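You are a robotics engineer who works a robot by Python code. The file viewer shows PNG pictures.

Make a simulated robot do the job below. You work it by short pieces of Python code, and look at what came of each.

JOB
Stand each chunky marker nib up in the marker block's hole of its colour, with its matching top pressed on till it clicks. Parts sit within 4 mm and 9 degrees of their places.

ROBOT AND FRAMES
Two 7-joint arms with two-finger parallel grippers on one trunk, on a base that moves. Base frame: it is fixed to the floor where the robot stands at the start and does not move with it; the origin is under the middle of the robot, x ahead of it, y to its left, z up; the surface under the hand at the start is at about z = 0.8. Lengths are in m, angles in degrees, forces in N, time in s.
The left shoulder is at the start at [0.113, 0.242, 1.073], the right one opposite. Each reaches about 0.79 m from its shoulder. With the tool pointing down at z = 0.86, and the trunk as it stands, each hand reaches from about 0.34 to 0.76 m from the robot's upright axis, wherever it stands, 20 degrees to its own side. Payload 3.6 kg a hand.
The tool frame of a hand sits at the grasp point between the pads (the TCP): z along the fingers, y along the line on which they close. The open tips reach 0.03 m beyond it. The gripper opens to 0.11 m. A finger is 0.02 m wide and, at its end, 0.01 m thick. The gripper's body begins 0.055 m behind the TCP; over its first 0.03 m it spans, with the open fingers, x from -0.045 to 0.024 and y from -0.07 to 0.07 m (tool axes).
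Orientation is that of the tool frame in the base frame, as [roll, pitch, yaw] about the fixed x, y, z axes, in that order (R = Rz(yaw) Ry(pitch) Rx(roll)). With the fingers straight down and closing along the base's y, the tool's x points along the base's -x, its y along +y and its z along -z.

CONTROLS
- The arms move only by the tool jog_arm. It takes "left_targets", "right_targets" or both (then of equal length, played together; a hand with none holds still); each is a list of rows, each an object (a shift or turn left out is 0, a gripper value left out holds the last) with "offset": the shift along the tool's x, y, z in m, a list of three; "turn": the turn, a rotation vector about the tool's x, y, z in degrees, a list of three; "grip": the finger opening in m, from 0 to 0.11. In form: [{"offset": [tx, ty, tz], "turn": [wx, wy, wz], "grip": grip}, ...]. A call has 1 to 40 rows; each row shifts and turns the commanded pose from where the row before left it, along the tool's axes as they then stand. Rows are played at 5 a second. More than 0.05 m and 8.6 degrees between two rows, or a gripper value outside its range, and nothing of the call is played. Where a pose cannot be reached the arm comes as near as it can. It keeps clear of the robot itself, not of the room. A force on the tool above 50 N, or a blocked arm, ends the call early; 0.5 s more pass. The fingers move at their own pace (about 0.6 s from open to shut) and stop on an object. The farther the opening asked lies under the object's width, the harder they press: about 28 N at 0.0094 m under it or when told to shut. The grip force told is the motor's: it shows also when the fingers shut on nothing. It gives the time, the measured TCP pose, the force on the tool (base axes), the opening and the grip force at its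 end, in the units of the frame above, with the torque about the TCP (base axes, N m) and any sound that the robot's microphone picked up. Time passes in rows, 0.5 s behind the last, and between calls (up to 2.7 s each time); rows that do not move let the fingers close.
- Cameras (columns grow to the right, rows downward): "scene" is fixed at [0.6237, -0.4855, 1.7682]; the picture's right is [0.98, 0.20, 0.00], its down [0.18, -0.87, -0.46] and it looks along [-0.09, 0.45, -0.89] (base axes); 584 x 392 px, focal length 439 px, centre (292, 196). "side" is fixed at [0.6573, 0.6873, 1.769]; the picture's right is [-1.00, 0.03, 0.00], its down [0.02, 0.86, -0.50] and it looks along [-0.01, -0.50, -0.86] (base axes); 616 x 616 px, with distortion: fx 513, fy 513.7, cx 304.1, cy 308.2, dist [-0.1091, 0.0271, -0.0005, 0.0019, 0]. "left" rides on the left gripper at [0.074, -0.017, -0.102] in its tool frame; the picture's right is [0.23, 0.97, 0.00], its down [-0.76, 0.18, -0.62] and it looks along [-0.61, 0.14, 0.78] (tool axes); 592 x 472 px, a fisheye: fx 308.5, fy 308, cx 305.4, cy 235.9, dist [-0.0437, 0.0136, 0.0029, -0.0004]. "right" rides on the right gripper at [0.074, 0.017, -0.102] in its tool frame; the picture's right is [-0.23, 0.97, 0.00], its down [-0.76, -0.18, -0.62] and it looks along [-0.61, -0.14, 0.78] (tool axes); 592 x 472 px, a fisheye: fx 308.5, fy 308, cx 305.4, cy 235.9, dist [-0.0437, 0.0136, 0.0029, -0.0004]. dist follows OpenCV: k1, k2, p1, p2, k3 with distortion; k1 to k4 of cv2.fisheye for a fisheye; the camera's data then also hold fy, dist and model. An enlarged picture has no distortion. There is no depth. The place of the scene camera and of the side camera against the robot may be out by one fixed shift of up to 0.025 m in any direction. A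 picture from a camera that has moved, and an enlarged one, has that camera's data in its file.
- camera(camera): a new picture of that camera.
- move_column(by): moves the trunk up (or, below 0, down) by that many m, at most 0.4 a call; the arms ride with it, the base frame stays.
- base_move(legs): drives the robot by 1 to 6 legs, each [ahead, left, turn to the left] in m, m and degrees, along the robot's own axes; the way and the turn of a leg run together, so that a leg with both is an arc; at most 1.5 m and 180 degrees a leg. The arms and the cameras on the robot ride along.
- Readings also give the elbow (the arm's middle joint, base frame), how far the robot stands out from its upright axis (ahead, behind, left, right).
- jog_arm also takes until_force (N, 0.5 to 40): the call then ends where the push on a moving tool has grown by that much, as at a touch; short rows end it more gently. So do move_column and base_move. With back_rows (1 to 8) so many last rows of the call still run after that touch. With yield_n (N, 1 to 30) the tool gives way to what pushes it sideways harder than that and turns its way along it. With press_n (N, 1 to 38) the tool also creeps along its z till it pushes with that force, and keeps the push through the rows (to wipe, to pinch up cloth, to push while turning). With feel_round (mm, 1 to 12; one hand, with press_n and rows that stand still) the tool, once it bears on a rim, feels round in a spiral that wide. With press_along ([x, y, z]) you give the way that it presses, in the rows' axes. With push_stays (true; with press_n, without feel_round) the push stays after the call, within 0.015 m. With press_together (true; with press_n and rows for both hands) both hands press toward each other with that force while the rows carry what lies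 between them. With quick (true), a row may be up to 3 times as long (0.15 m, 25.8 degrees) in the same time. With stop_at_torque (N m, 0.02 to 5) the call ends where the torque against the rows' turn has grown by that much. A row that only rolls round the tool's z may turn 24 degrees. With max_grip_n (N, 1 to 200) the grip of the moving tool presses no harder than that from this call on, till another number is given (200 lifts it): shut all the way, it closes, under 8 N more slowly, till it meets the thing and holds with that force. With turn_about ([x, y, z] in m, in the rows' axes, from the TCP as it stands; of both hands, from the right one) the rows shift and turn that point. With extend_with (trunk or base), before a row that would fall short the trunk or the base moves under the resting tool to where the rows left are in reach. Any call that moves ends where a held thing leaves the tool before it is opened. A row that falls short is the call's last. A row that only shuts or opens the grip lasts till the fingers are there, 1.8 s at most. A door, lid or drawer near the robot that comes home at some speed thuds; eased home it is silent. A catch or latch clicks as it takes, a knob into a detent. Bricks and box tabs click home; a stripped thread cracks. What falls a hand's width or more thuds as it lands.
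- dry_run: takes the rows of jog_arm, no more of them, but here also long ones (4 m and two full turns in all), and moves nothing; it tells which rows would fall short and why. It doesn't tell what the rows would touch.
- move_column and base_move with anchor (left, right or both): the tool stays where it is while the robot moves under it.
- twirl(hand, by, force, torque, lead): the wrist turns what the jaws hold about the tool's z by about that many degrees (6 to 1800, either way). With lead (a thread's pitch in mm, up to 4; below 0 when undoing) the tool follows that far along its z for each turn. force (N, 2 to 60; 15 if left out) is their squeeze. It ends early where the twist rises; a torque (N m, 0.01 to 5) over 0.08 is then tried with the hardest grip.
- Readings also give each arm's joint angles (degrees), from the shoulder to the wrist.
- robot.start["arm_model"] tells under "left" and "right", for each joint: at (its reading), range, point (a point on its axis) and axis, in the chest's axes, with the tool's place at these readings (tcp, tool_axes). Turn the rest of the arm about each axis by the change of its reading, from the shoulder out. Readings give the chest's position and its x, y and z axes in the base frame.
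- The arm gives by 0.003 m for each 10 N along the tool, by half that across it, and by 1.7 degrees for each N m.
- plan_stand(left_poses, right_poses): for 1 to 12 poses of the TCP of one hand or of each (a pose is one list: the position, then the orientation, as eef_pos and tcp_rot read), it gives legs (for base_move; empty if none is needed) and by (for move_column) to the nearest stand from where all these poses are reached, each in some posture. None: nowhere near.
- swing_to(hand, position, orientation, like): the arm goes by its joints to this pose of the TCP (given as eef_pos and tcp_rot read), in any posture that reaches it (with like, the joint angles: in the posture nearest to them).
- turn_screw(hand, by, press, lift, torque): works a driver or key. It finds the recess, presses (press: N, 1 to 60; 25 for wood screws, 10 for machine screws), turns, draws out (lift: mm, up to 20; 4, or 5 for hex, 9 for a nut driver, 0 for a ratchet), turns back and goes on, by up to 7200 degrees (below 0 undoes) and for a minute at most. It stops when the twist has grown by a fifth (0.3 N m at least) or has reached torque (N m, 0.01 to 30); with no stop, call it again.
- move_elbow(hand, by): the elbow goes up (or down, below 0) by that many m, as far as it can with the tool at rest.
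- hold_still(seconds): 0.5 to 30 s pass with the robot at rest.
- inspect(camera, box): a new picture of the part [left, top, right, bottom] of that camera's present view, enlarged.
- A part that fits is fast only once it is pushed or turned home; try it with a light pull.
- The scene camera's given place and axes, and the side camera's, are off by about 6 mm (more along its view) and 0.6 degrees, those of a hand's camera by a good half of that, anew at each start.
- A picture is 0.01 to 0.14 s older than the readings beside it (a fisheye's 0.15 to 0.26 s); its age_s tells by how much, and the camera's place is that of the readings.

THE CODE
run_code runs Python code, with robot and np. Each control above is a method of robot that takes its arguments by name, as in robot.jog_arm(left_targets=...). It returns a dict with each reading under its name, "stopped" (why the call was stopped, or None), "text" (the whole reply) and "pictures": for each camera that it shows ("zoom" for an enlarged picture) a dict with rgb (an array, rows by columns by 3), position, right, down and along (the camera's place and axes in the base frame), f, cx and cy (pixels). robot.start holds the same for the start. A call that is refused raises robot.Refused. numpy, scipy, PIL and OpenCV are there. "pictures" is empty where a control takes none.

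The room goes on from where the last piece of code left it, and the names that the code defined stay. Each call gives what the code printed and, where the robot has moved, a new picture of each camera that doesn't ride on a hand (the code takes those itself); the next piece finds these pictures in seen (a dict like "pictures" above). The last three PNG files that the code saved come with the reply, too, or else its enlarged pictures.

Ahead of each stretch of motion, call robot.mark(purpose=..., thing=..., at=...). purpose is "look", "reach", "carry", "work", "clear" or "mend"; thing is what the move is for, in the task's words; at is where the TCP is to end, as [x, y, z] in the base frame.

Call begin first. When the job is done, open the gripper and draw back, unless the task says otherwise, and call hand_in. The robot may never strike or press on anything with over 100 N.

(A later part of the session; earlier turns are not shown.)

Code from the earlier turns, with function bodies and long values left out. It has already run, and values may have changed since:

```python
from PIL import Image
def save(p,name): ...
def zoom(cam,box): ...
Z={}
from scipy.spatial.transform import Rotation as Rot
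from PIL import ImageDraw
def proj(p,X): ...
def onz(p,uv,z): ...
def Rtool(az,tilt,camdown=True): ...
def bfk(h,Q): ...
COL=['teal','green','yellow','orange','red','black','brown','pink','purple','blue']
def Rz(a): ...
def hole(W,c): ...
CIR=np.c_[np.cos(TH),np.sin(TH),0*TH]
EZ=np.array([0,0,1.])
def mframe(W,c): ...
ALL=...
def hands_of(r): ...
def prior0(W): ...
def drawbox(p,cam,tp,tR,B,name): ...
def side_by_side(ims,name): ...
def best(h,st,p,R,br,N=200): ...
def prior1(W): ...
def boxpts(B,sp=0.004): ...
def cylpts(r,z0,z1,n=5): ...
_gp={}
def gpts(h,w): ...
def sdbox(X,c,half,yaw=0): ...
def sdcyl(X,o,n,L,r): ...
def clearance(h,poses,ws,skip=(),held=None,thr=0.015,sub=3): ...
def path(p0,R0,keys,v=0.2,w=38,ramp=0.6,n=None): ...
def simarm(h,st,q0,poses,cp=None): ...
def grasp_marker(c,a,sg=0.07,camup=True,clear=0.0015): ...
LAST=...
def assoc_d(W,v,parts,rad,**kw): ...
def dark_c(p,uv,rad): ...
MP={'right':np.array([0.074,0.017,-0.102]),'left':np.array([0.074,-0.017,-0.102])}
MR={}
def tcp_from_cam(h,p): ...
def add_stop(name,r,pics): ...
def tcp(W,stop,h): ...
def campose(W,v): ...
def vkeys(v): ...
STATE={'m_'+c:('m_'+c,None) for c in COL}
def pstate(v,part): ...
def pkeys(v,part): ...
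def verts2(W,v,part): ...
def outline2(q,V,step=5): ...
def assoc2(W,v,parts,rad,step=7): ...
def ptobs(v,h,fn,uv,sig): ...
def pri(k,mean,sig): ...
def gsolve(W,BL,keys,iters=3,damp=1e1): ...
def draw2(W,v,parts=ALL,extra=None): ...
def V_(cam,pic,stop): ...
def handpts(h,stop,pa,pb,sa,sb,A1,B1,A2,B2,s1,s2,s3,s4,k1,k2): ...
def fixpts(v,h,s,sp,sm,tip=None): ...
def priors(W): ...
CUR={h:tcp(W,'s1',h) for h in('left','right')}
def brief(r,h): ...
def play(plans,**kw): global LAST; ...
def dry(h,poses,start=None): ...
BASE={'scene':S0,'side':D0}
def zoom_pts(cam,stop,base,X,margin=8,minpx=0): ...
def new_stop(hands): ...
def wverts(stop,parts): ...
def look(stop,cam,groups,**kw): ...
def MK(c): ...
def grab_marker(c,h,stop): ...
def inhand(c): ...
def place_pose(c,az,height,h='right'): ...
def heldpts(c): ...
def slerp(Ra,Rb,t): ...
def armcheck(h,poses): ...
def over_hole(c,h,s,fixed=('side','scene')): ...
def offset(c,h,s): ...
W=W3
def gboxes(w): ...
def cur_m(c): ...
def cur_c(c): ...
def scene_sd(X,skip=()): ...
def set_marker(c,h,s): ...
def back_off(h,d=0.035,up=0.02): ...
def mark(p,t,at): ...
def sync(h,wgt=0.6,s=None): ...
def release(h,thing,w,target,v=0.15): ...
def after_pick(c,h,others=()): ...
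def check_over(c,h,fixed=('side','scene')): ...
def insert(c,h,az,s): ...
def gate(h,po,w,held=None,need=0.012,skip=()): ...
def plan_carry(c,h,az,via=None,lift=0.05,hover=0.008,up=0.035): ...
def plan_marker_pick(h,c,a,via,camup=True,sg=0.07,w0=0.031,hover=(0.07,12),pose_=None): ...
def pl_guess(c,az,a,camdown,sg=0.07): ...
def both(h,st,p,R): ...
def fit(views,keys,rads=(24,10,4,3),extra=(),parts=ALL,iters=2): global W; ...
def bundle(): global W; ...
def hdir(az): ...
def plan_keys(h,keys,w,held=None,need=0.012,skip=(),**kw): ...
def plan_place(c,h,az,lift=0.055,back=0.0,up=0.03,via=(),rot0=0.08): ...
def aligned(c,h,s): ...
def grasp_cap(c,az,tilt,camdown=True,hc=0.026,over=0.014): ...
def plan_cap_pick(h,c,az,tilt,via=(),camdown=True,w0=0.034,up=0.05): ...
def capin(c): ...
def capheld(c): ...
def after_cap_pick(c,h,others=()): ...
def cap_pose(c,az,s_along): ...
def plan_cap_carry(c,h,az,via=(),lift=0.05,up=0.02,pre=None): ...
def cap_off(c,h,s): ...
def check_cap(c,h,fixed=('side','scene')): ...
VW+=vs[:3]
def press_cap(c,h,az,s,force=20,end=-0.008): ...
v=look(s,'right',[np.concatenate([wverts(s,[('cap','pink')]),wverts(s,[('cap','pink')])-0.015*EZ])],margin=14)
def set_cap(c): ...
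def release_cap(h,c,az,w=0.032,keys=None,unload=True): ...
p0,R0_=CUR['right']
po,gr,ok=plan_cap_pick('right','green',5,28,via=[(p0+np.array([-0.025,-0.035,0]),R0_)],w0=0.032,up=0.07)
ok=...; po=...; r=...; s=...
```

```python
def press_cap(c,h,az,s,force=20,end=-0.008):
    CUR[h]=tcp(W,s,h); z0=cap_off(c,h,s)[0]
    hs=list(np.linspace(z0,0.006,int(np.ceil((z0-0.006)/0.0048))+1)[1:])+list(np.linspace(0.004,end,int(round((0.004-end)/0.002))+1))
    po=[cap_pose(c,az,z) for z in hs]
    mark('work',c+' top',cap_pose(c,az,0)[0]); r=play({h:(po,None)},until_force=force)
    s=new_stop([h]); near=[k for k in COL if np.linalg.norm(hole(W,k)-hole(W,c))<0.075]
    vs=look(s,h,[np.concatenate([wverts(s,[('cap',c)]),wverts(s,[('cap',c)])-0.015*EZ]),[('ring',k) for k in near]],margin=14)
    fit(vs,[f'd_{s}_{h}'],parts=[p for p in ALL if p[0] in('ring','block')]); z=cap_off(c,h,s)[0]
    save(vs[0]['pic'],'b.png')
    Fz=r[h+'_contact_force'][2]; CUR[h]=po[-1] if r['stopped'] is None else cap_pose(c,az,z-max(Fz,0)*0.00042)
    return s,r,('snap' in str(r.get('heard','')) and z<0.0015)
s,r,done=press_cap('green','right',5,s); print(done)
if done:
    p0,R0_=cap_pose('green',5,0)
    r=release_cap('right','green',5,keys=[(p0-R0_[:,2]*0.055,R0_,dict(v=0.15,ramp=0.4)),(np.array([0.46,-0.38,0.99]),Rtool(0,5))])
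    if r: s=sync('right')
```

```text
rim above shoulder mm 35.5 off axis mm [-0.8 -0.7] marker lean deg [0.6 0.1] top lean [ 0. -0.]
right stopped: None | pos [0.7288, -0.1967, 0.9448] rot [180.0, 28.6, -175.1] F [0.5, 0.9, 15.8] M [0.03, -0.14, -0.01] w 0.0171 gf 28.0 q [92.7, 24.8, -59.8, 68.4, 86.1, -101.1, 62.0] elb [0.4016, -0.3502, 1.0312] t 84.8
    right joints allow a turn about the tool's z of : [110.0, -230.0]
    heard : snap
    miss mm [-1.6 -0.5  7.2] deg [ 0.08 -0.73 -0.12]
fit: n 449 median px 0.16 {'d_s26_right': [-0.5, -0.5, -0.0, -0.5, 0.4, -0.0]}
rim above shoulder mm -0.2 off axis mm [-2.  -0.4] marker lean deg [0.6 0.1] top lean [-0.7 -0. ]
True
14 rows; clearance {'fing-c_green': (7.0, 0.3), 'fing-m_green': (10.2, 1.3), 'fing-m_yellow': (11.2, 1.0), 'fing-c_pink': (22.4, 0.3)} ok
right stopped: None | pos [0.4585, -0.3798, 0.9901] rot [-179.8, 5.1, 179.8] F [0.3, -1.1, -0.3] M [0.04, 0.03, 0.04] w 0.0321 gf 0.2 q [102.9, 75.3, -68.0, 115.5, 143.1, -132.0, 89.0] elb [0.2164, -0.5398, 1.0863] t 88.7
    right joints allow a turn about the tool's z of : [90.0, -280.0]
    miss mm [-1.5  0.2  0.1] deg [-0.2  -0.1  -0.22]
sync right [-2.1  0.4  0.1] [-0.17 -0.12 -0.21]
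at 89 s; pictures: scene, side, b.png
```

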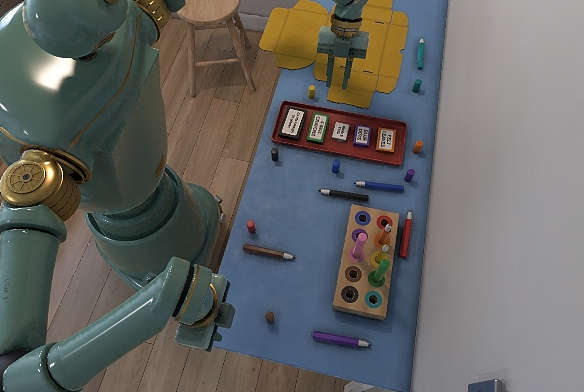

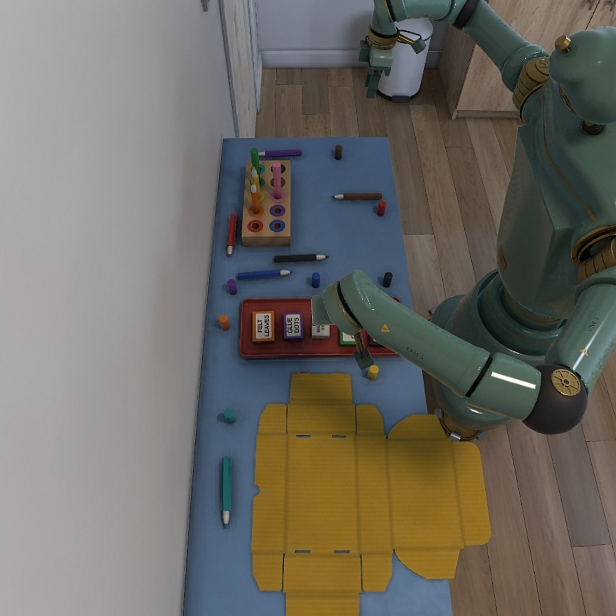

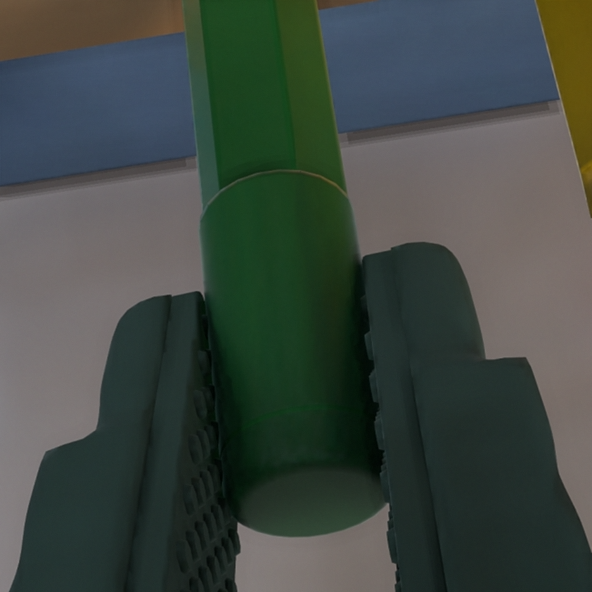

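```python
def cap_place_guess(c,az,tilt,cd=True):
    R=Rtool(az,tilt,cd); return hole(W,c)+EZ*(0.067+0.026+0.05)-R[:,2]*0.016,R
def mg(h,st,p,R): return best(h,st,p,R,-1,N=120)
for st in [(0.11,-0.06,0),(0.13,-0.08,0)]:
    print(st)
    print(' L teal place',mg('left',st,*pl_guess('teal',-12,30,False)))
    print(' L red pick',mg('left',st,*grasp_marker('red',25,sg=0.1,camup=False)))
    print(' L blue pick',mg('left',st,*grasp_marker('blue',30,camup=True)))
    print(' L blue place',mg('left',st,*pl_guess('blue',-20,30,True)))
    for c,az in (('teal',0),('orange',0),('purple',0),('yellow',-20),('blue',-20),('black',-45)): print(' L cap pick',c,mg('left',st,*grasp_cap(c,az,28)))
    for c,az in (('teal',-45),('orange',-30),('purple',-30),('yellow',-30),('blue',-30),('black',-40)): print(' L cap place',c,mg('left',st,*cap_place_guess(c,az,28)))
    print(' R purple pick',mg('right',st,*grasp_marker('purple',20,sg=0.078)))
    print(' R purple place',mg('right',st,*pl_guess('purple',5,20,True)))
    print(' R brown pick',mg('right',st,*grasp_marker('brown',25)))
    print(' R brown place',mg('right',st,*pl_guess('brown',5,25,True)))
    print(' R black pick',mg('right',st,*grasp_marker('black',30,camup=False)))
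    print(' R black place',mg('right',st,*pl_guess('black',35,30,False)))
    for c,az,t,cd in (('brown',30,20,True),('brown',30,20,False),('red',90,20,True),('red',0,0,False),('black',90,20,True),('black',0,0,False)): print(' R cap pick',c,az,cd,mg('right',st,*grasp_cap(c,az,t,cd)))
for st in [(0.11,0.26,0),(0.13,0.28,0),(0.13,0.22,0)]:
    p,R=grasp_marker('teal',30,camup=False); print(st,mg('left',st,p,R),mg('left',st,p+0.1*EZ,R))
```

```text
(0.11, -0.06, 0)
 L teal place  10 [93, -13, -89, 76, 47, -94, -69] ez 1.01
 L red pick  28 [98, 5, -89, 32, 135, -88, -43] ez 1.04
 L blue pick  38 [107, 28, -106, 106, 81, -87, -63] ez 1.07
 L blue place  22 [125, 17, -123, 122, 46, -77, 137] ez 1.16
 L cap pick teal  66 [90, 60, -79, 78, 93, -70, 40] ez 1.03
 L cap pick orange  60 [90, 39, -79, 84, 82, -84, 72] ez 1.01
 L cap pick purple  53 [97, 30, -90, 86, 83, -84, 86] ez 1.03
 L cap pick yellow   1 [156, 117, -146, 143, 90, -89, 41] ez 0.96
 L cap pick blue  14 [129, 36, -131, 130, 71, -60, 103] ez 1.16
 L cap pick black    --
 L cap place teal   7 [117, -16, -91, 45, 116, -81, 41] ez 1.13
 L cap place orange  31 [123, 8, -99, 79, 112, -79, 65] ez 1.17
 L cap place purple  35 [118, 12, -89, 92, 107, -90, 79] ez 1.14
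 L cap place yellow  24 [118, 1, -92, 70, 109, -85, 67] ez 1.14
 L cap place blue  43 [120, 20, -92, 98, 108, -87, 76] ez 1.15
 L cap place black  12 [117, -11, -89, 65, 109, -85, 63] ez 1.14
 R purple pick  26 [94, 28, -78, 55, 138, -137, 76] ez 1.02
 R purple place  20 [112, 20, -118, 124, 49, -110, 152] ez 1.10
 R brown pick  22 [99, 33, -95, 109, 142, -109, 110] ez 1.04
 R brown place  11 [127, 32, -133, 133, 42, -92, 150] ez 1.16
 R black pick  25 [85, 2, -84, 100, 82, -122, 131] ez 0.97
 R black place  17 [123, 65, -124, 127, 33, -30, -101] ez 1.10
 R cap pick brown 30 True   3 [132, 73, -133, 141, 86, -67, 60] ez 1.11
 R cap pick brown 30 False   3 [134, 73, -135, 141, 86, -67, -120] ez 1.11
 R cap pick red 90 True   1 [140, 21, -138, 143, 78, -31, 40] ez 1.23
 R cap pick red 0 False   8 [133, 14, -123, 136, 109, -63, -50] ez 1.20
 R cap pick black 90 True  23 [90, 0, -89, 112, 97, -94, 49] ez 0.99
 R cap pick black 0 False  10 [91, -13, -87, 97, 118, -120, -30] ez 1.00
(0.13, -0.08, 0)
 L teal place  14 [94, -9, -91, 85, 50, -100, -64] ez 1.01
 L red pick  36 [91, 13, -72, 49, 120, -94, -32] ez 1.01
 L blue pick  32 [111, 32, -111, 112, 80, -85, -61] ez 1.09
 L blue place  16 [130, 17, -128, 128, 45, -78, 143] ez 1.18
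 L cap pick teal  63 [85, 64, -74, 81, 93, -71, 38] ez 1.03
 L cap pick orange  54 [94, 45, -85, 90, 84, -80, 73] ez 1.03
 L cap pick purple  51 [93, 35, -85, 93, 82, -88, 87] ez 1.02
 L cap pick yellow   0 [142, 120, -133, 144, 91, -84, 34] ez 0.97
 L cap pick blue   9 [134, 38, -138, 135, 66, -57, 107] ez 1.18
 L cap pick black    --
 L cap place teal  14 [118, -9, -91, 60, 113, -81, 49] ez 1.14
 L cap place orange  37 [116, 14, -88, 87, 107, -90, 72] ez 1.13
 L cap place purple  40 [119, 17, -89, 100, 108, -91, 82] ez 1.15
 L cap place yellow  29 [115, 6, -86, 80, 106, -92, 73] ez 1.13
 L cap place blue  39 [125, 24, -97, 105, 109, -82, 77] ez 1.17
 L cap place black  17 [120, -6, -91, 75, 110, -83, 68] ez 1.15
 R purple pick  24 [92, 31, -77, 64, 140, -138, 84] ez 1.01
 R purple place  19 [102, 19, -108, 125, 51, -121, 149] ez 1.05
 R brown pick  24 [101, 30, -98, 111, 140, -104, 112] ez 1.05
 R brown place   9 [128, 26, -133, 135, 47, -98, 157] ez 1.17
 R black pick  22 [89, -1, -90, 100, 85, -120, 137] ez 0.99
 R black place  12 [130, 61, -133, 132, 23, -35, -85] ez 1.13
 R cap pick brown 30 True    --
 R cap pick brown 30 False    --
 R cap pick red 90 True    --
 R cap pick red 0 False   8 [155, -9, -135, 136, 116, -27, -63] ez 1.29
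 R cap pick black 90 True  18 [90, -5, -90, 111, 96, -94, 53] ez 0.99
 R cap pick black 0 False   6 [92, -17, -89, 95, 118, -117, -29] ez 1.01
(0.11, 0.26, 0)  44 [78, 26, -32, 46, 112, -120, -40] ez 0.97  34 [89, 29, -39, 49, 126, -130, -26] ez 1.02
(0.13, 0.28, 0)  45 [77, 33, -44, 59, 119, -112, -36] ez 0.96  34 [86, 33, -43, 61, 130, -126, -21] ez 1.01
(0.13, 0.22, 0)  42 [79, 36, -43, 51, 122, -115, -43] ez 0.97  32 [88, 36, -41, 53, 132, -131, -27] ez 1.02
at 89 s; pictures: none, as the robot has not moved
```

```python
pg,Rg=grasp_marker('teal',30,camup=False)
mark('reach','teal marker',pg)
def drive(legs):
    global LAST
    r=robot.base_move(legs=legs); LAST=r; brief(r,'left'); brief(r,'right'); print(r['robot x, y, heading'],r['chest position'])
    s=new_stop(['left','right'])
    for h in('left','right'): CUR[h]=tcp(W,s,h)
    return s
s=drive([[0.115,0.26,0]])
save(BASE['left'],'b.png')
vs=look(s,'left',[MK('teal'),[('cap','teal')],[('cap','yellow')]],margin=14)
side_by_side([draw2(W,v) for v in vs[:2]],'a.png')
vr=look(s,'right',[[('ring','blue'),('ring','purple'),('ring','red')],MK('brown'),MK('black')],margin=14)
side_by_side([draw2(W,v) for v in vr[:3]],'c.png')
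```

```text
left stopped: None | pos [0.6852, 0.4974, 0.9601] rot [-179.8, 25.0, 92.2] F [-0.1, 1.9, -0.6] M [-0.02, 0.03, 0.02] w 0.0272 gf 0.1 q [120.6, 52.0, -102.7, 90.2, 145.8, -88.8, -27.6] elb [0.4351, 0.7284, 1.1293] t 91.2
right stopped: None | pos [0.5747, -0.1204, 0.9904] rot [-179.8, 5.0, 179.9] F [-0.2, -0.2, 0.2] M [-0.01, -0.04, -0.02] w 0.0321 gf 0.0 q [102.8, 75.2, -68.0, 115.4, 143.2, -132.1, 89.1] elb [0.3362, -0.2803, 1.0864] t 91.2
[0.1172, 0.2539, -0.0] [0.209, 0.2573, 1.0819]
at 91 s; pictures: scene, side, b.png, a.png, c.png
```

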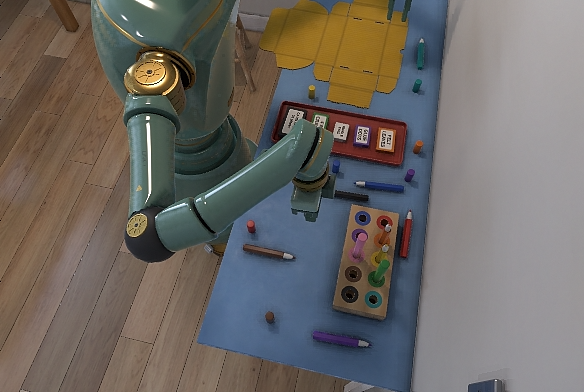

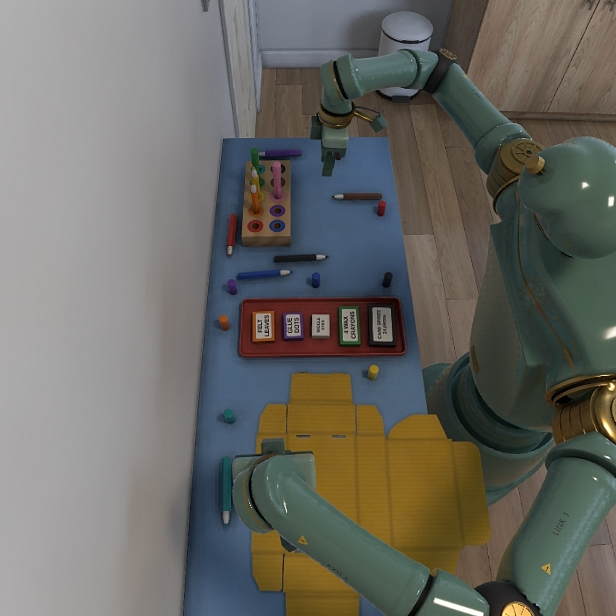

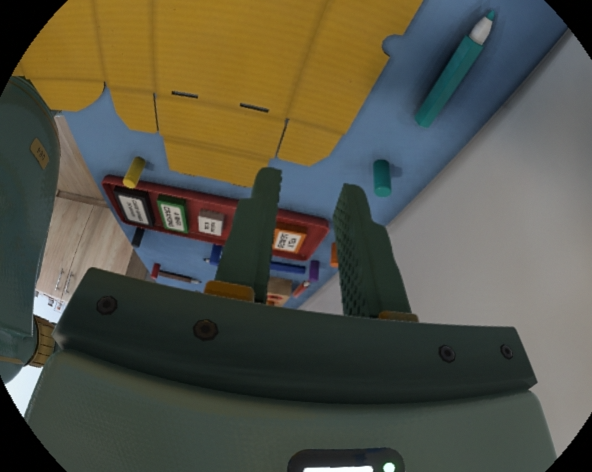

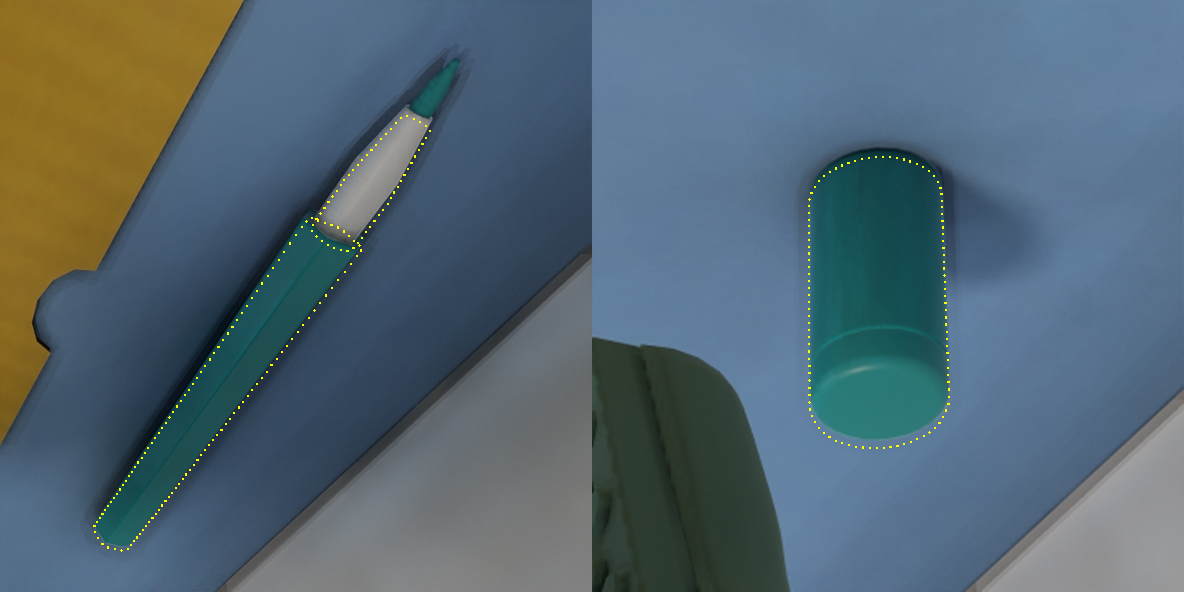

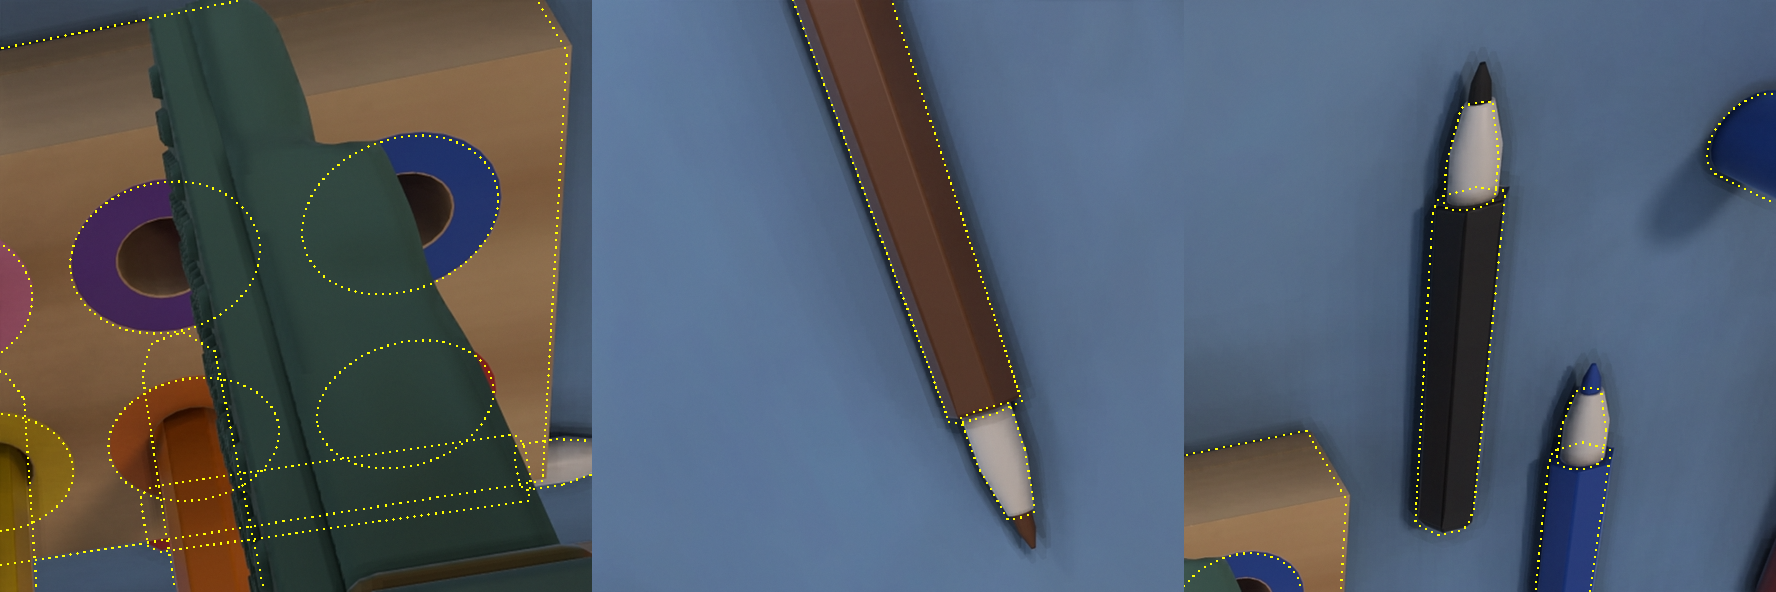

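```python
VW+=vs+vr; fit(vs,[f'd_{s}_left'],rads=(14,6)); fit(vr,[f'd_{s}_right'],rads=(14,6)); bundle()
q=campose(W,vs[0]); E1=onz(q,[(216,591),(590,249)],W['zt'][0]); q=campose(W,vs[1]); E2=onz(q,[(371,591),(590,391)],W['zt'][0]); print('edge',E1.round(4),E2.round(4))
e3=campose(W,V_('side',Z['side_3'],'s0')); e2=campose(W,V_('side',Z['side_2'],'s0')); e1=campose(W,V_('scene',Z['scene_2'],'s0'))
E=np.concatenate([onz(e3,[(132,0),(77,610)],W['zt'][0]),onz(e2,[(70,0),(17,610)],W['zt'][0]),onz(e1,[(400,0),(364,390)],W['zt'][0]),E1,E2]); kf=np.polyfit(E[:,1],E[:,0],1); WALL=[kf[1],kf[0]]; print('wall',WALL,(E[:,0]-np.polyval(kf,E[:,1])).round(4))
print('teal',W['m_teal'],'red',W['m_red'])
def grasp_marker2(c,a,sg,camup,roll,w0,clear=0.0013,psi=0,lat=0):
    """roll about the marker's axis, psi about the upright; the lowest finger corner stays `clear` over the table"""
    o,Rm=mframe(W,c); n=Rm[:,2]; az=np.degrees(np.arctan2(-n[1],-n[0])); R=Rz(np.radians(psi))@Rot.from_rotvec(n*np.radians(roll)).as_matrix()@Rtool(az,a,not camup)
    low=(gpts('left',w0)['fing']@R.T)[:,2].min(); hz=W['zt'][0]+clear-low; g=o+n*sg+lat*np.cross(EZ,n)
    return g+R[:,2]*(hz-g[2])/R[2,2],R
for roll in (0,-4,-7):
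    pg,Rg=grasp_marker2('teal',30,0.07,False,roll,0.028); print(roll,pg.round(4),Rg[:,2].round(2),clearance('left',[(pg,Rg)],0.028,thr=0.03),'marker in tool',(Rg.T@(mframe(W,'teal')[0]+0.07*mframe(W,'teal')[1][:,2]-pg)).round(4))
```

```text
fit: n 379 median px 0.47 {'d_s28_left': [0.4, -0.8, 0.5, -0.9, -1.1, -0.4]}
fit: n 632 median px 0.49 {'d_s28_right': [0.6, -0.2, -0.3, -0.3, -1.0, -0.8]}
bundle 9 s median 0.27 {'zt': [0.7996], 'blk': [0.7121, -0.1508, -0.0096], 'mnt_left': [-0.0024, -0.001, 0.0081, 0.0014, -0.0007, 0.003], 'mnt_right': [-0.0063, -0.0036, 0.0029, 0.0004, 0.0013, -0.0069]}
edge [[0.8443 0.4389 0.7996]
 [0.8464 0.5623 0.7996]] [[0.8431 0.2873 0.7996]
 [0.844  0.354  0.7996]]
wall [np.float64(0.8411824914657552), np.float64(0.008204694932680164)] [ 0.0003  0.0003 -0.0001 -0.001  -0.0001  0.0011 -0.0004  0.0006 -0.0005
 -0.0001]
teal [0.78374742 0.45511658 1.60721091] red [ 0.79457457 -0.1217665   1.53809605]
0 [0.7807 0.5394 0.832 ] [ 0.02 -0.5  -0.87] {'fing-table': (1.3, 0.0), 'fing-m_teal': (5.3, 0.0), 'body-wall': (9.6, 0.0)} marker in tool [-0.      0.      0.0287]
-4 [0.7788 0.5404 0.8337] [ 0.08 -0.5  -0.86] {'fing-table': (1.3, 0.0), 'fing-m_teal': (5.3, 0.0), 'body-wall': (15.6, 0.0)} marker in tool [ 0.     -0.      0.0307]
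-7 [0.7772 0.5411 0.8349] [ 0.12 -0.5  -0.86] {'fing-table': (1.3, 0.0), 'fing-m_teal': (5.3, 0.0), 'body-wall': (19.3, 0.0)} marker in tool [0.     0.     0.0322]
at 91 s; pictures: none, as the robot has not moved
```

```python
def joints_world(h,r=None):
    r=r or LAST; cp=np.array(r['chest position']); cR=Rot.from_matrix(np.array(r['chest axes']).T).as_matrix()
    p,R,P,Ax=bfk(h,np.radians([r[h+'_joint angles']])); d=np.array(r[h+'_eef_pos'])-(cR@p[0]+cp); return P[0]@cR.T+cp+d,Ax[0]@cR.T
ims=[]
for h,cam,box in (('left','side',[215,425,365,575]),('right','side',[295,40,415,160]),('right','scene',[265,105,375,225])):
    v=V_(cam,zoom(cam,box),s); q=campose(W,v); P,Ax=joints_world(h); im=Image.fromarray(v['pic']['rgb']); d=ImageDraw.Draw(im)
    for i,rad,col in((5,0.05,(255,0,0)),(5,0.06,(255,255,0)),(6,0.04,(0,255,255))):
        c=proj(q,P[i])[0]; dist=(P[i]-q['position'])@q['along']; rr=rad*q['f']/dist; d.ellipse([c[0]-rr,c[1]-rr,c[0]+rr,c[1]+rr],outline=col)
    for i in (4,5,6): d.line([tuple(u) for u in proj(q,np.array([P[i]-0.06*Ax[i],P[i]+0.06*Ax[i]]))],fill=(255,255,255))
    ims.append(im); print(h,P[4:].round(3).tolist())
side_by_side(ims,'a.png')
```

```text
left [[0.527, 0.696, 1.133], [0.683, 0.578, 1.132], [0.684, 0.555, 1.082]]
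right [[0.419, -0.243, 1.118], [0.558, -0.12, 1.18], [0.563, -0.12, 1.125]]
right [[0.419, -0.243, 1.118], [0.558, -0.12, 1.18], [0.563, -0.12, 1.125]]
at 91 s; pictures: a.png
```

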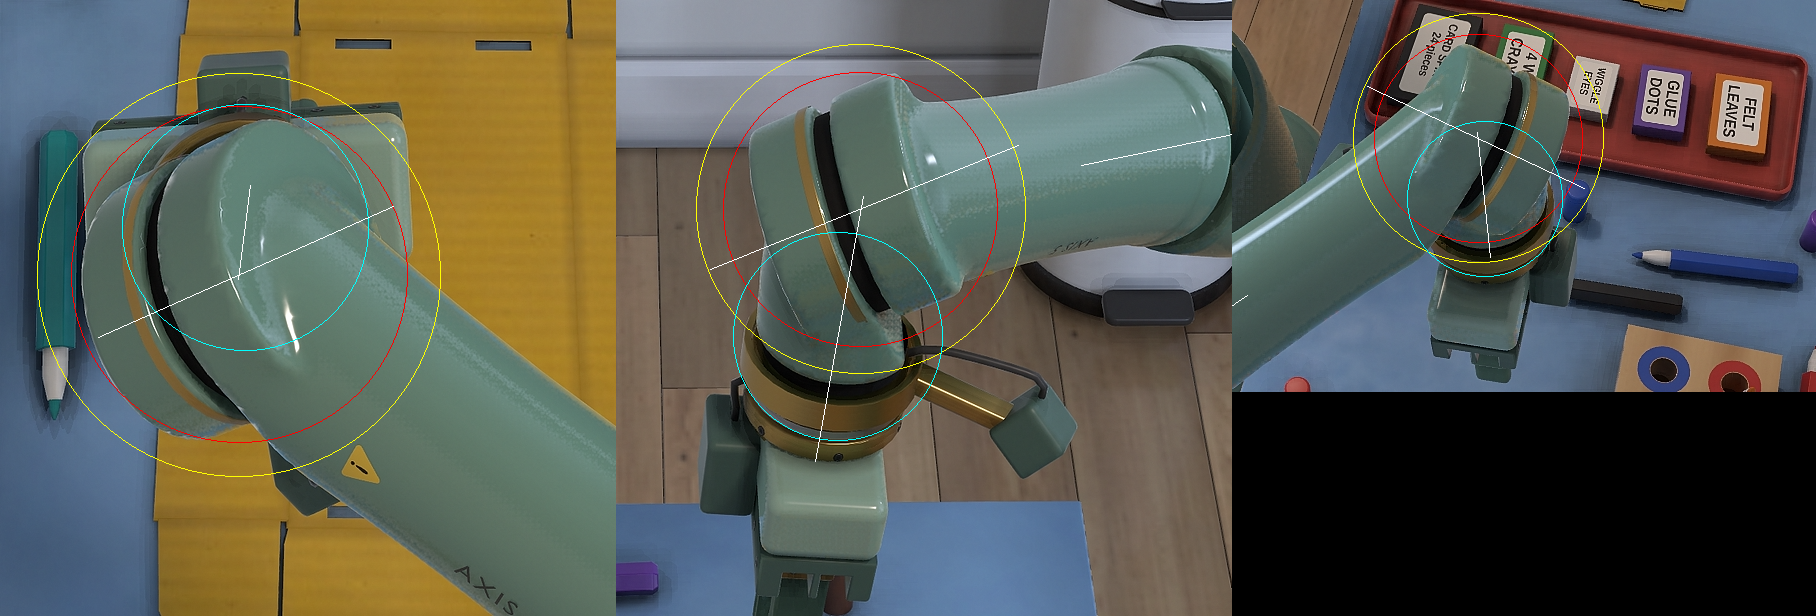

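```python
def gpts(h,w):
    key=(h,round(w,3))
    if key not in _gp:
        B=gboxes(w); M=MR[h]
        camb=boxpts(np.array([((-0.017,-0.017,-0.034),(0.017,0.017,0.002))]),0.008)@M.T+MP[h]
        stalk=np.linspace([0.035,0,-0.135],[0.08,MP[h][1],-0.12],6)
        ball=np.concatenate([CIR[::2]*0.052*np.cos(t)+EZ*(-0.19+0.052*np.sin(t)) for t in np.linspace(-1.3,1.3,9)])
        _gp[key]={'fing':boxpts(B[4:],0.004),'body':np.concatenate([boxpts(B[:3],0.008),cylpts(0.038,-0.16,-0.106),ball]),'cam':np.concatenate([camb,stalk])}
    return _gp[key]
_gp.clear()
CUR['left']=tcp(W,s,'left'); CUR['right']=tcp(W,s,'right')
pg,Rg=grasp_marker2('teal',30,0.07,False,-2.5,0.028,clear=0.0012)
po,ok=plan_keys('left',[(pg+np.array([-0.003,0,0.045]),Rg,dict(v=0.15)),(pg,Rg,dict(v=0.06,ov=0.6))],0.028)
if ok:
    po+=[po[-1]]*2; mark('reach','teal marker',pg); r=play({'left':(po,[None]*(len(po)-1)+[0.0])})
    s,vs=after_pick('teal','left',[[('cap','teal')],[('cap','yellow')]]); sync('left',s=s)
```

```text
13 rows; clearance {'fing-table': (1.2, 12.0), 'fing-m_teal': (5.2, 10.3), 'body-wall': (13.3, 12.0)} ok
arm: min margin 18 at 5 q=[104, 43, -95, 61, 146, -89, -49] end q=[96, 39, -88, 52, 142, -88, -56] err 0.0000 elbow z min 1.04 end elbow [0.48, 0.67, 1.04] wrist x max 0.769
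every row is in reach
left stopped: None | pos [0.7801, 0.5376, 0.833] rot [177.4, 29.8, 90.6] F [-0.7, -0.4, 0.8] M [-0.02, 0.03, -0.01] w 0.0161 gf 28.0 q [98.5, 38.6, -94.4, 52.3, 145.6, -85.4, -57.6] elb [0.4871, 0.6719, 1.0494] t 94.7
    left joints allow a turn about the tool's z of : [120.0, -240.0]
    miss mm [ 0.6 -2.3  0. ] deg [ 0.17  0.25 -0.19]
fit: n 266 median px 0.42 {'d_s29_left': [0.1, 0.0, 0.0, 0.1, -0.1, -0.2]}
in hand: butt [-0.0593  0.0004  0.0636] moved mm [-0.3  0.  -0.3] axis [ 0.866 -0.005 -0.501] hex x [-0.02 -1.   -0.03]
sync left [ 0.2 -1.8  0.2] [ 0.15  0.24 -0.21]
at 95 s; pictures: scene, side, a.png
```

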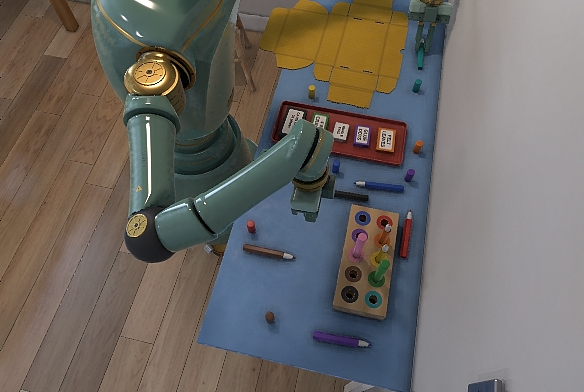

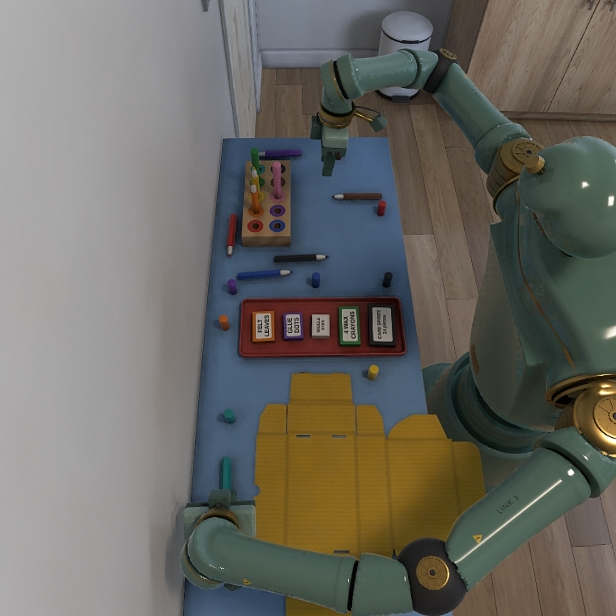

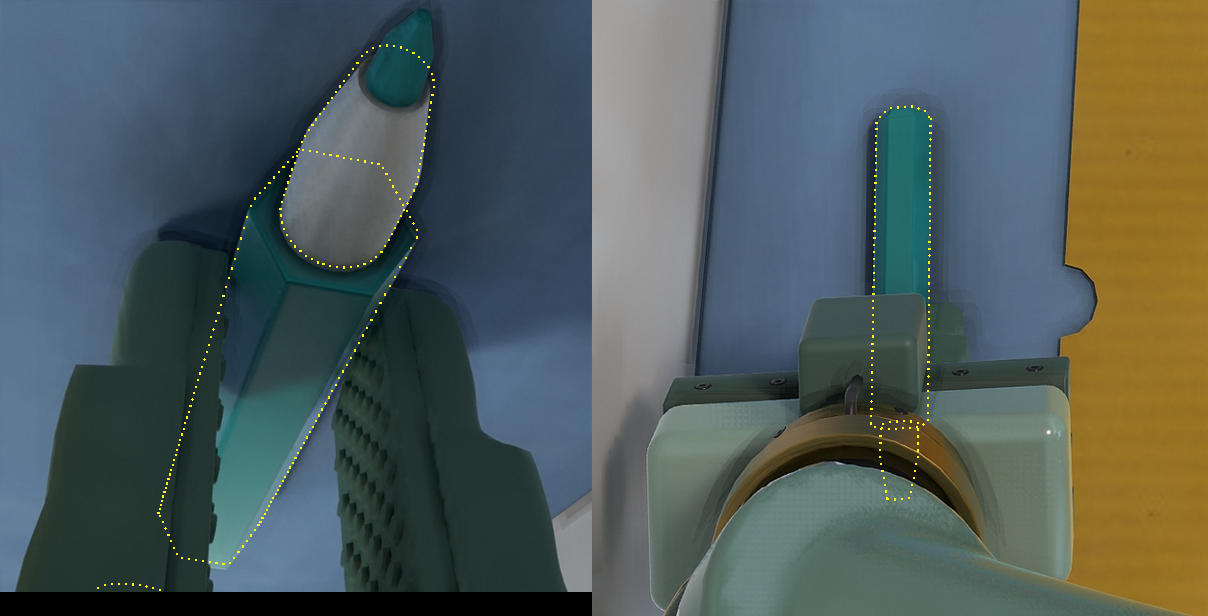

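```python
p0,R0_=CUR['left']; pp,Rp=place_pose('teal',-12,0.008)
mid=np.array([0.635,0.25,0.975])
po,ok=plan_keys('left',[(p0+np.array([-0.025,0,0.055]),R0_,dict(v=0.12)),(mid,Rp)],0.016,heldpts('teal'))
sweep=[(mid+np.array([0,-t,0]),Rp) for t in np.linspace(0,0.33,12)]
print('drive sweep',clearance('left',sweep,0.016,held=heldpts('teal'),thr=0.05),clearance('right',[(CUR['right'][0]+np.array([0,-t,0]),CUR['right'][1]) for t in np.linspace(0,0.33,12)],0.032,thr=0.06))
if ok:
    mark('carry','teal marker',pp-0.036*EZ); play({'left':(po,None)})
    s=drive([[0.0,-0.33,0]])
    pp,Rp=place_pose('teal',-10,0.008)
    po,ok=plan_keys('left',[(pp-0.055*hdir(-10)+0.03*EZ,Rp),(pp+0.012*EZ,Rp,dict(v=0.1)),(pp,Rp,dict(v=0.06))],0.016,heldpts('teal'))
```

```text
23 rows; clearance {'held-table': (3.3, 0.0), 'fing-table': (5.7, 0.0), 'body-wall': (14.9, 0.0)} ok
arm: min margin 18 at 22 q=[120, 16, -105, 126, 69, -104, -41] end q=[120, 16, -105, 126, 69, -104, -41] err 0.0000 elbow z min 1.05 end elbow [0.53, 0.56, 1.15] wrist x max 0.768
every row is in reach
drive sweep {'fing-c_pink': (49.0, 11.0)} {}
left stopped: None | pos [0.6357, 0.25, 0.9748] rot [-179.8, -60.1, -12.3] F [-0.1, 1.2, 0.5] M [-0.06, 0.01, -0.04] w 0.0161 gf 28.2 q [122.8, 15.2, -106.6, 126.0, 68.8, -101.8, -39.4] elb [0.5252, 0.5529, 1.1617] t 99.8
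    left joints allow a turn about the tool's z of : [170.0, -290.0]
    miss mm [ 0.7  0.  -0.2] deg [-0.24 -0.1   0.05]
left stopped: None | pos [0.6358, -0.0816, 0.9759] rot [-179.2, -59.9, -12.5] F [-0.3, -0.6, 0.1] M [0.01, -0.02, 0.01] w 0.0161 gf 27.7 q [122.9, 15.2, -106.5, 125.8, 69.3, -101.7, -39.8] elb [0.5253, 0.2213, 1.1662] t 102.3
right stopped: None | pos [0.578, -0.4542, 0.9893] rot [-179.8, 5.1, -179.8] F [-0.4, -0.2, 0.2] M [-0.01, 0.0, -0.01] w 0.0321 gf 0.1 q [103.3, 75.3, -68.0, 115.5, 143.7, -132.5, 89.5] elb [0.3392, -0.6146, 1.0825] t 102.3
[0.1191, -0.0729, 0.4] [0.212, -0.0763, 1.0809]
12 rows; clearance {'held-c_pink': (-1.1, 2.3), 'held-m_pink': (-0.8, 2.3), 'fing-c_pink': (4.3, 3.0), 'held-block': (7.8, 11.0), 'fing-m_pink': (10.3, 3.0), 'fing-c_green': (15.9, 10.0), 'fing-m_green': (17.1, 11.0), 'body-c_pink': (18.8, 11.0), 'body-m_pink': (23.3, 11.0)} BAD {'held-c_pink': (-1.1, 2.3), 'held-m_pink': (-0.8, 2.3), 'fing-c_pink': (4.3, 3.0), 'fing-m_pink': (10.3, 3.0)}
arm: min margin 11 at 10 q=[109, -12, -103, 81, 61, -91, -56] end q=[108, -12, -102, 81, 61, -92, -56] err 0.0000 elbow z min 1.09 end elbow [0.53, 0.07, 1.09] wrist x max 0.555
every row is in reach
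at 102 s; pictures: scene, side
```

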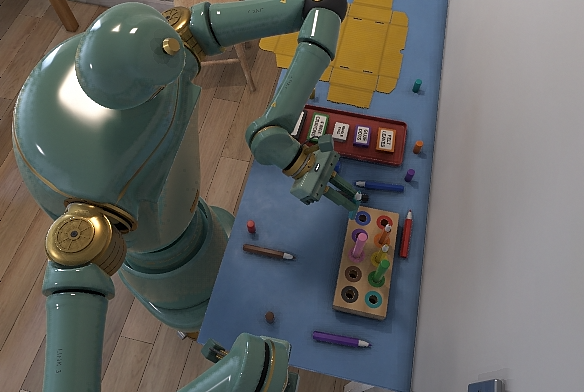

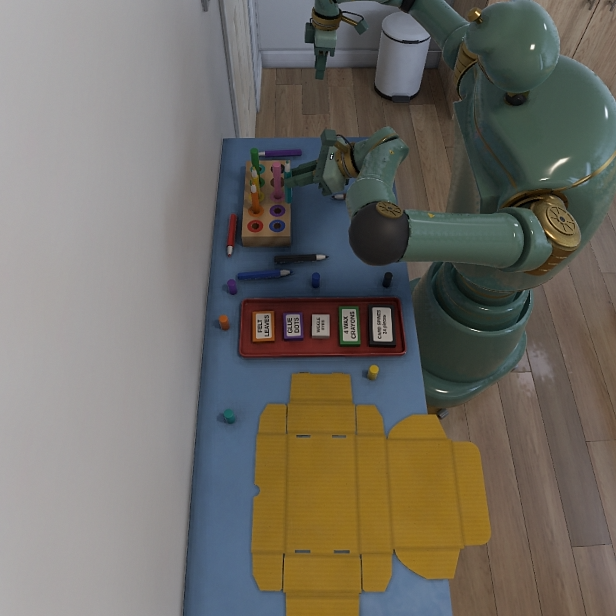

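```python
az=-8; pp,Rp=place_pose('teal',az,0.008)
po,ok=plan_keys('left',[(np.array([0.622,-0.222,0.965]),Rp),(pp+0.012*EZ,Rp,dict(v=0.12)),(pp,Rp,dict(v=0.06))],0.016,heldpts('teal'))
print('seated',clearance('left',[(pp-0.036*EZ,Rp)],0.027,thr=0.025))
if ok:
    mark('carry','teal marker',pp-0.036*EZ); play({'left':(po,None)}); s,vs=check_over('teal','left')
    if aligned('teal','left',s): s,d=insert('teal','left',az,s)
```

```text
12 rows; clearance {'held-block': (7.8, 11.0), 'held-c_pink': (14.0, 2.0), 'held-m_pink': (14.4, 2.0), 'fing-c_green': (16.7, 8.0), 'fing-m_green': (17.2, 11.0), 'body-c_pink': (21.7, 11.0), 'fing-c_pink': (23.2, 2.7)} ok
arm: min margin 10 at 10 q=[108, -13, -102, 80, 62, -94, -55] end q=[108, -13, -102, 80, 62, -94, -55] err 0.0000 elbow z min 1.08 end elbow [0.53, 0.07, 1.08] wrist x max 0.554
every row is in reach
seated {'fing-m_green': (11.6, 0.0), 'fing-c_green': (12.7, 0.0), 'body-c_pink': (18.4, 0.0), 'body-m_pink': (21.6, 0.0)}
left stopped: None | pos [0.7115, -0.2395, 0.9309] rot [-179.1, -60.2, -9.1] F [-0.1, 0.3, -0.5] M [-0.02, -0.01, 0.0] w 0.0161 gf 28.0 q [112.2, -14.2, -107.0, 79.7, 64.5, -90.1, -52.3] elb [0.525, 0.0637, 1.1029] t 105.3
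    left joints allow a turn about the tool's z of : [120.0, -270.0]
    miss mm [ 0.3 -2.1  0.3] deg [ 0.1  -0.27 -0.14]
fit: n 963 median px 0.34 {'d_s31_left': [0.2, 0.5, 0.1, 0.6, -0.3, 0.2]}
butt - hole mm [ 1.1 -0.1  7.5] lean deg [-0.32 -0.17]
left stopped: stopped in row 11 (left hand): the force on the tool changed by as much as was asked; the commanded pose now lies on the row's line, as far along as the tool got | pos [0.711, -0.237, 0.8966] rot [-179.4, -59.8, -8.8] F [0.0, -0.3, 1.9] M [0.0, -0.07, -0.02] w 0.0161 gf 28.5 q [108.4, -14.9, -109.6, 78.4, 60.9, -88.7, -50.6] elb [0.5269, 0.0593, 1.0857] t 108.1
    left joints allow a turn about the tool's z of : [130.0, -270.0]
    stopped in row 11 (left hand) : the force on the tool changed by as much as was asked; the commanded pose now lies on the row's line, as far along as the tool got
    miss mm [-0.3  0.5  5.9] deg [-0.01  0.12 -0.09]
depth mm 26.1
fit: n 694 median px 0.42 {'d_s32_left': [-0.3, 0.1, -0.4, -0.0, 0.5, 0.0]}
butt - hole mm [ -0.8  -0.  -26.9] lean deg [0.08 0.04]
at 108 s; pictures: scene, side, a.png, b.png
```

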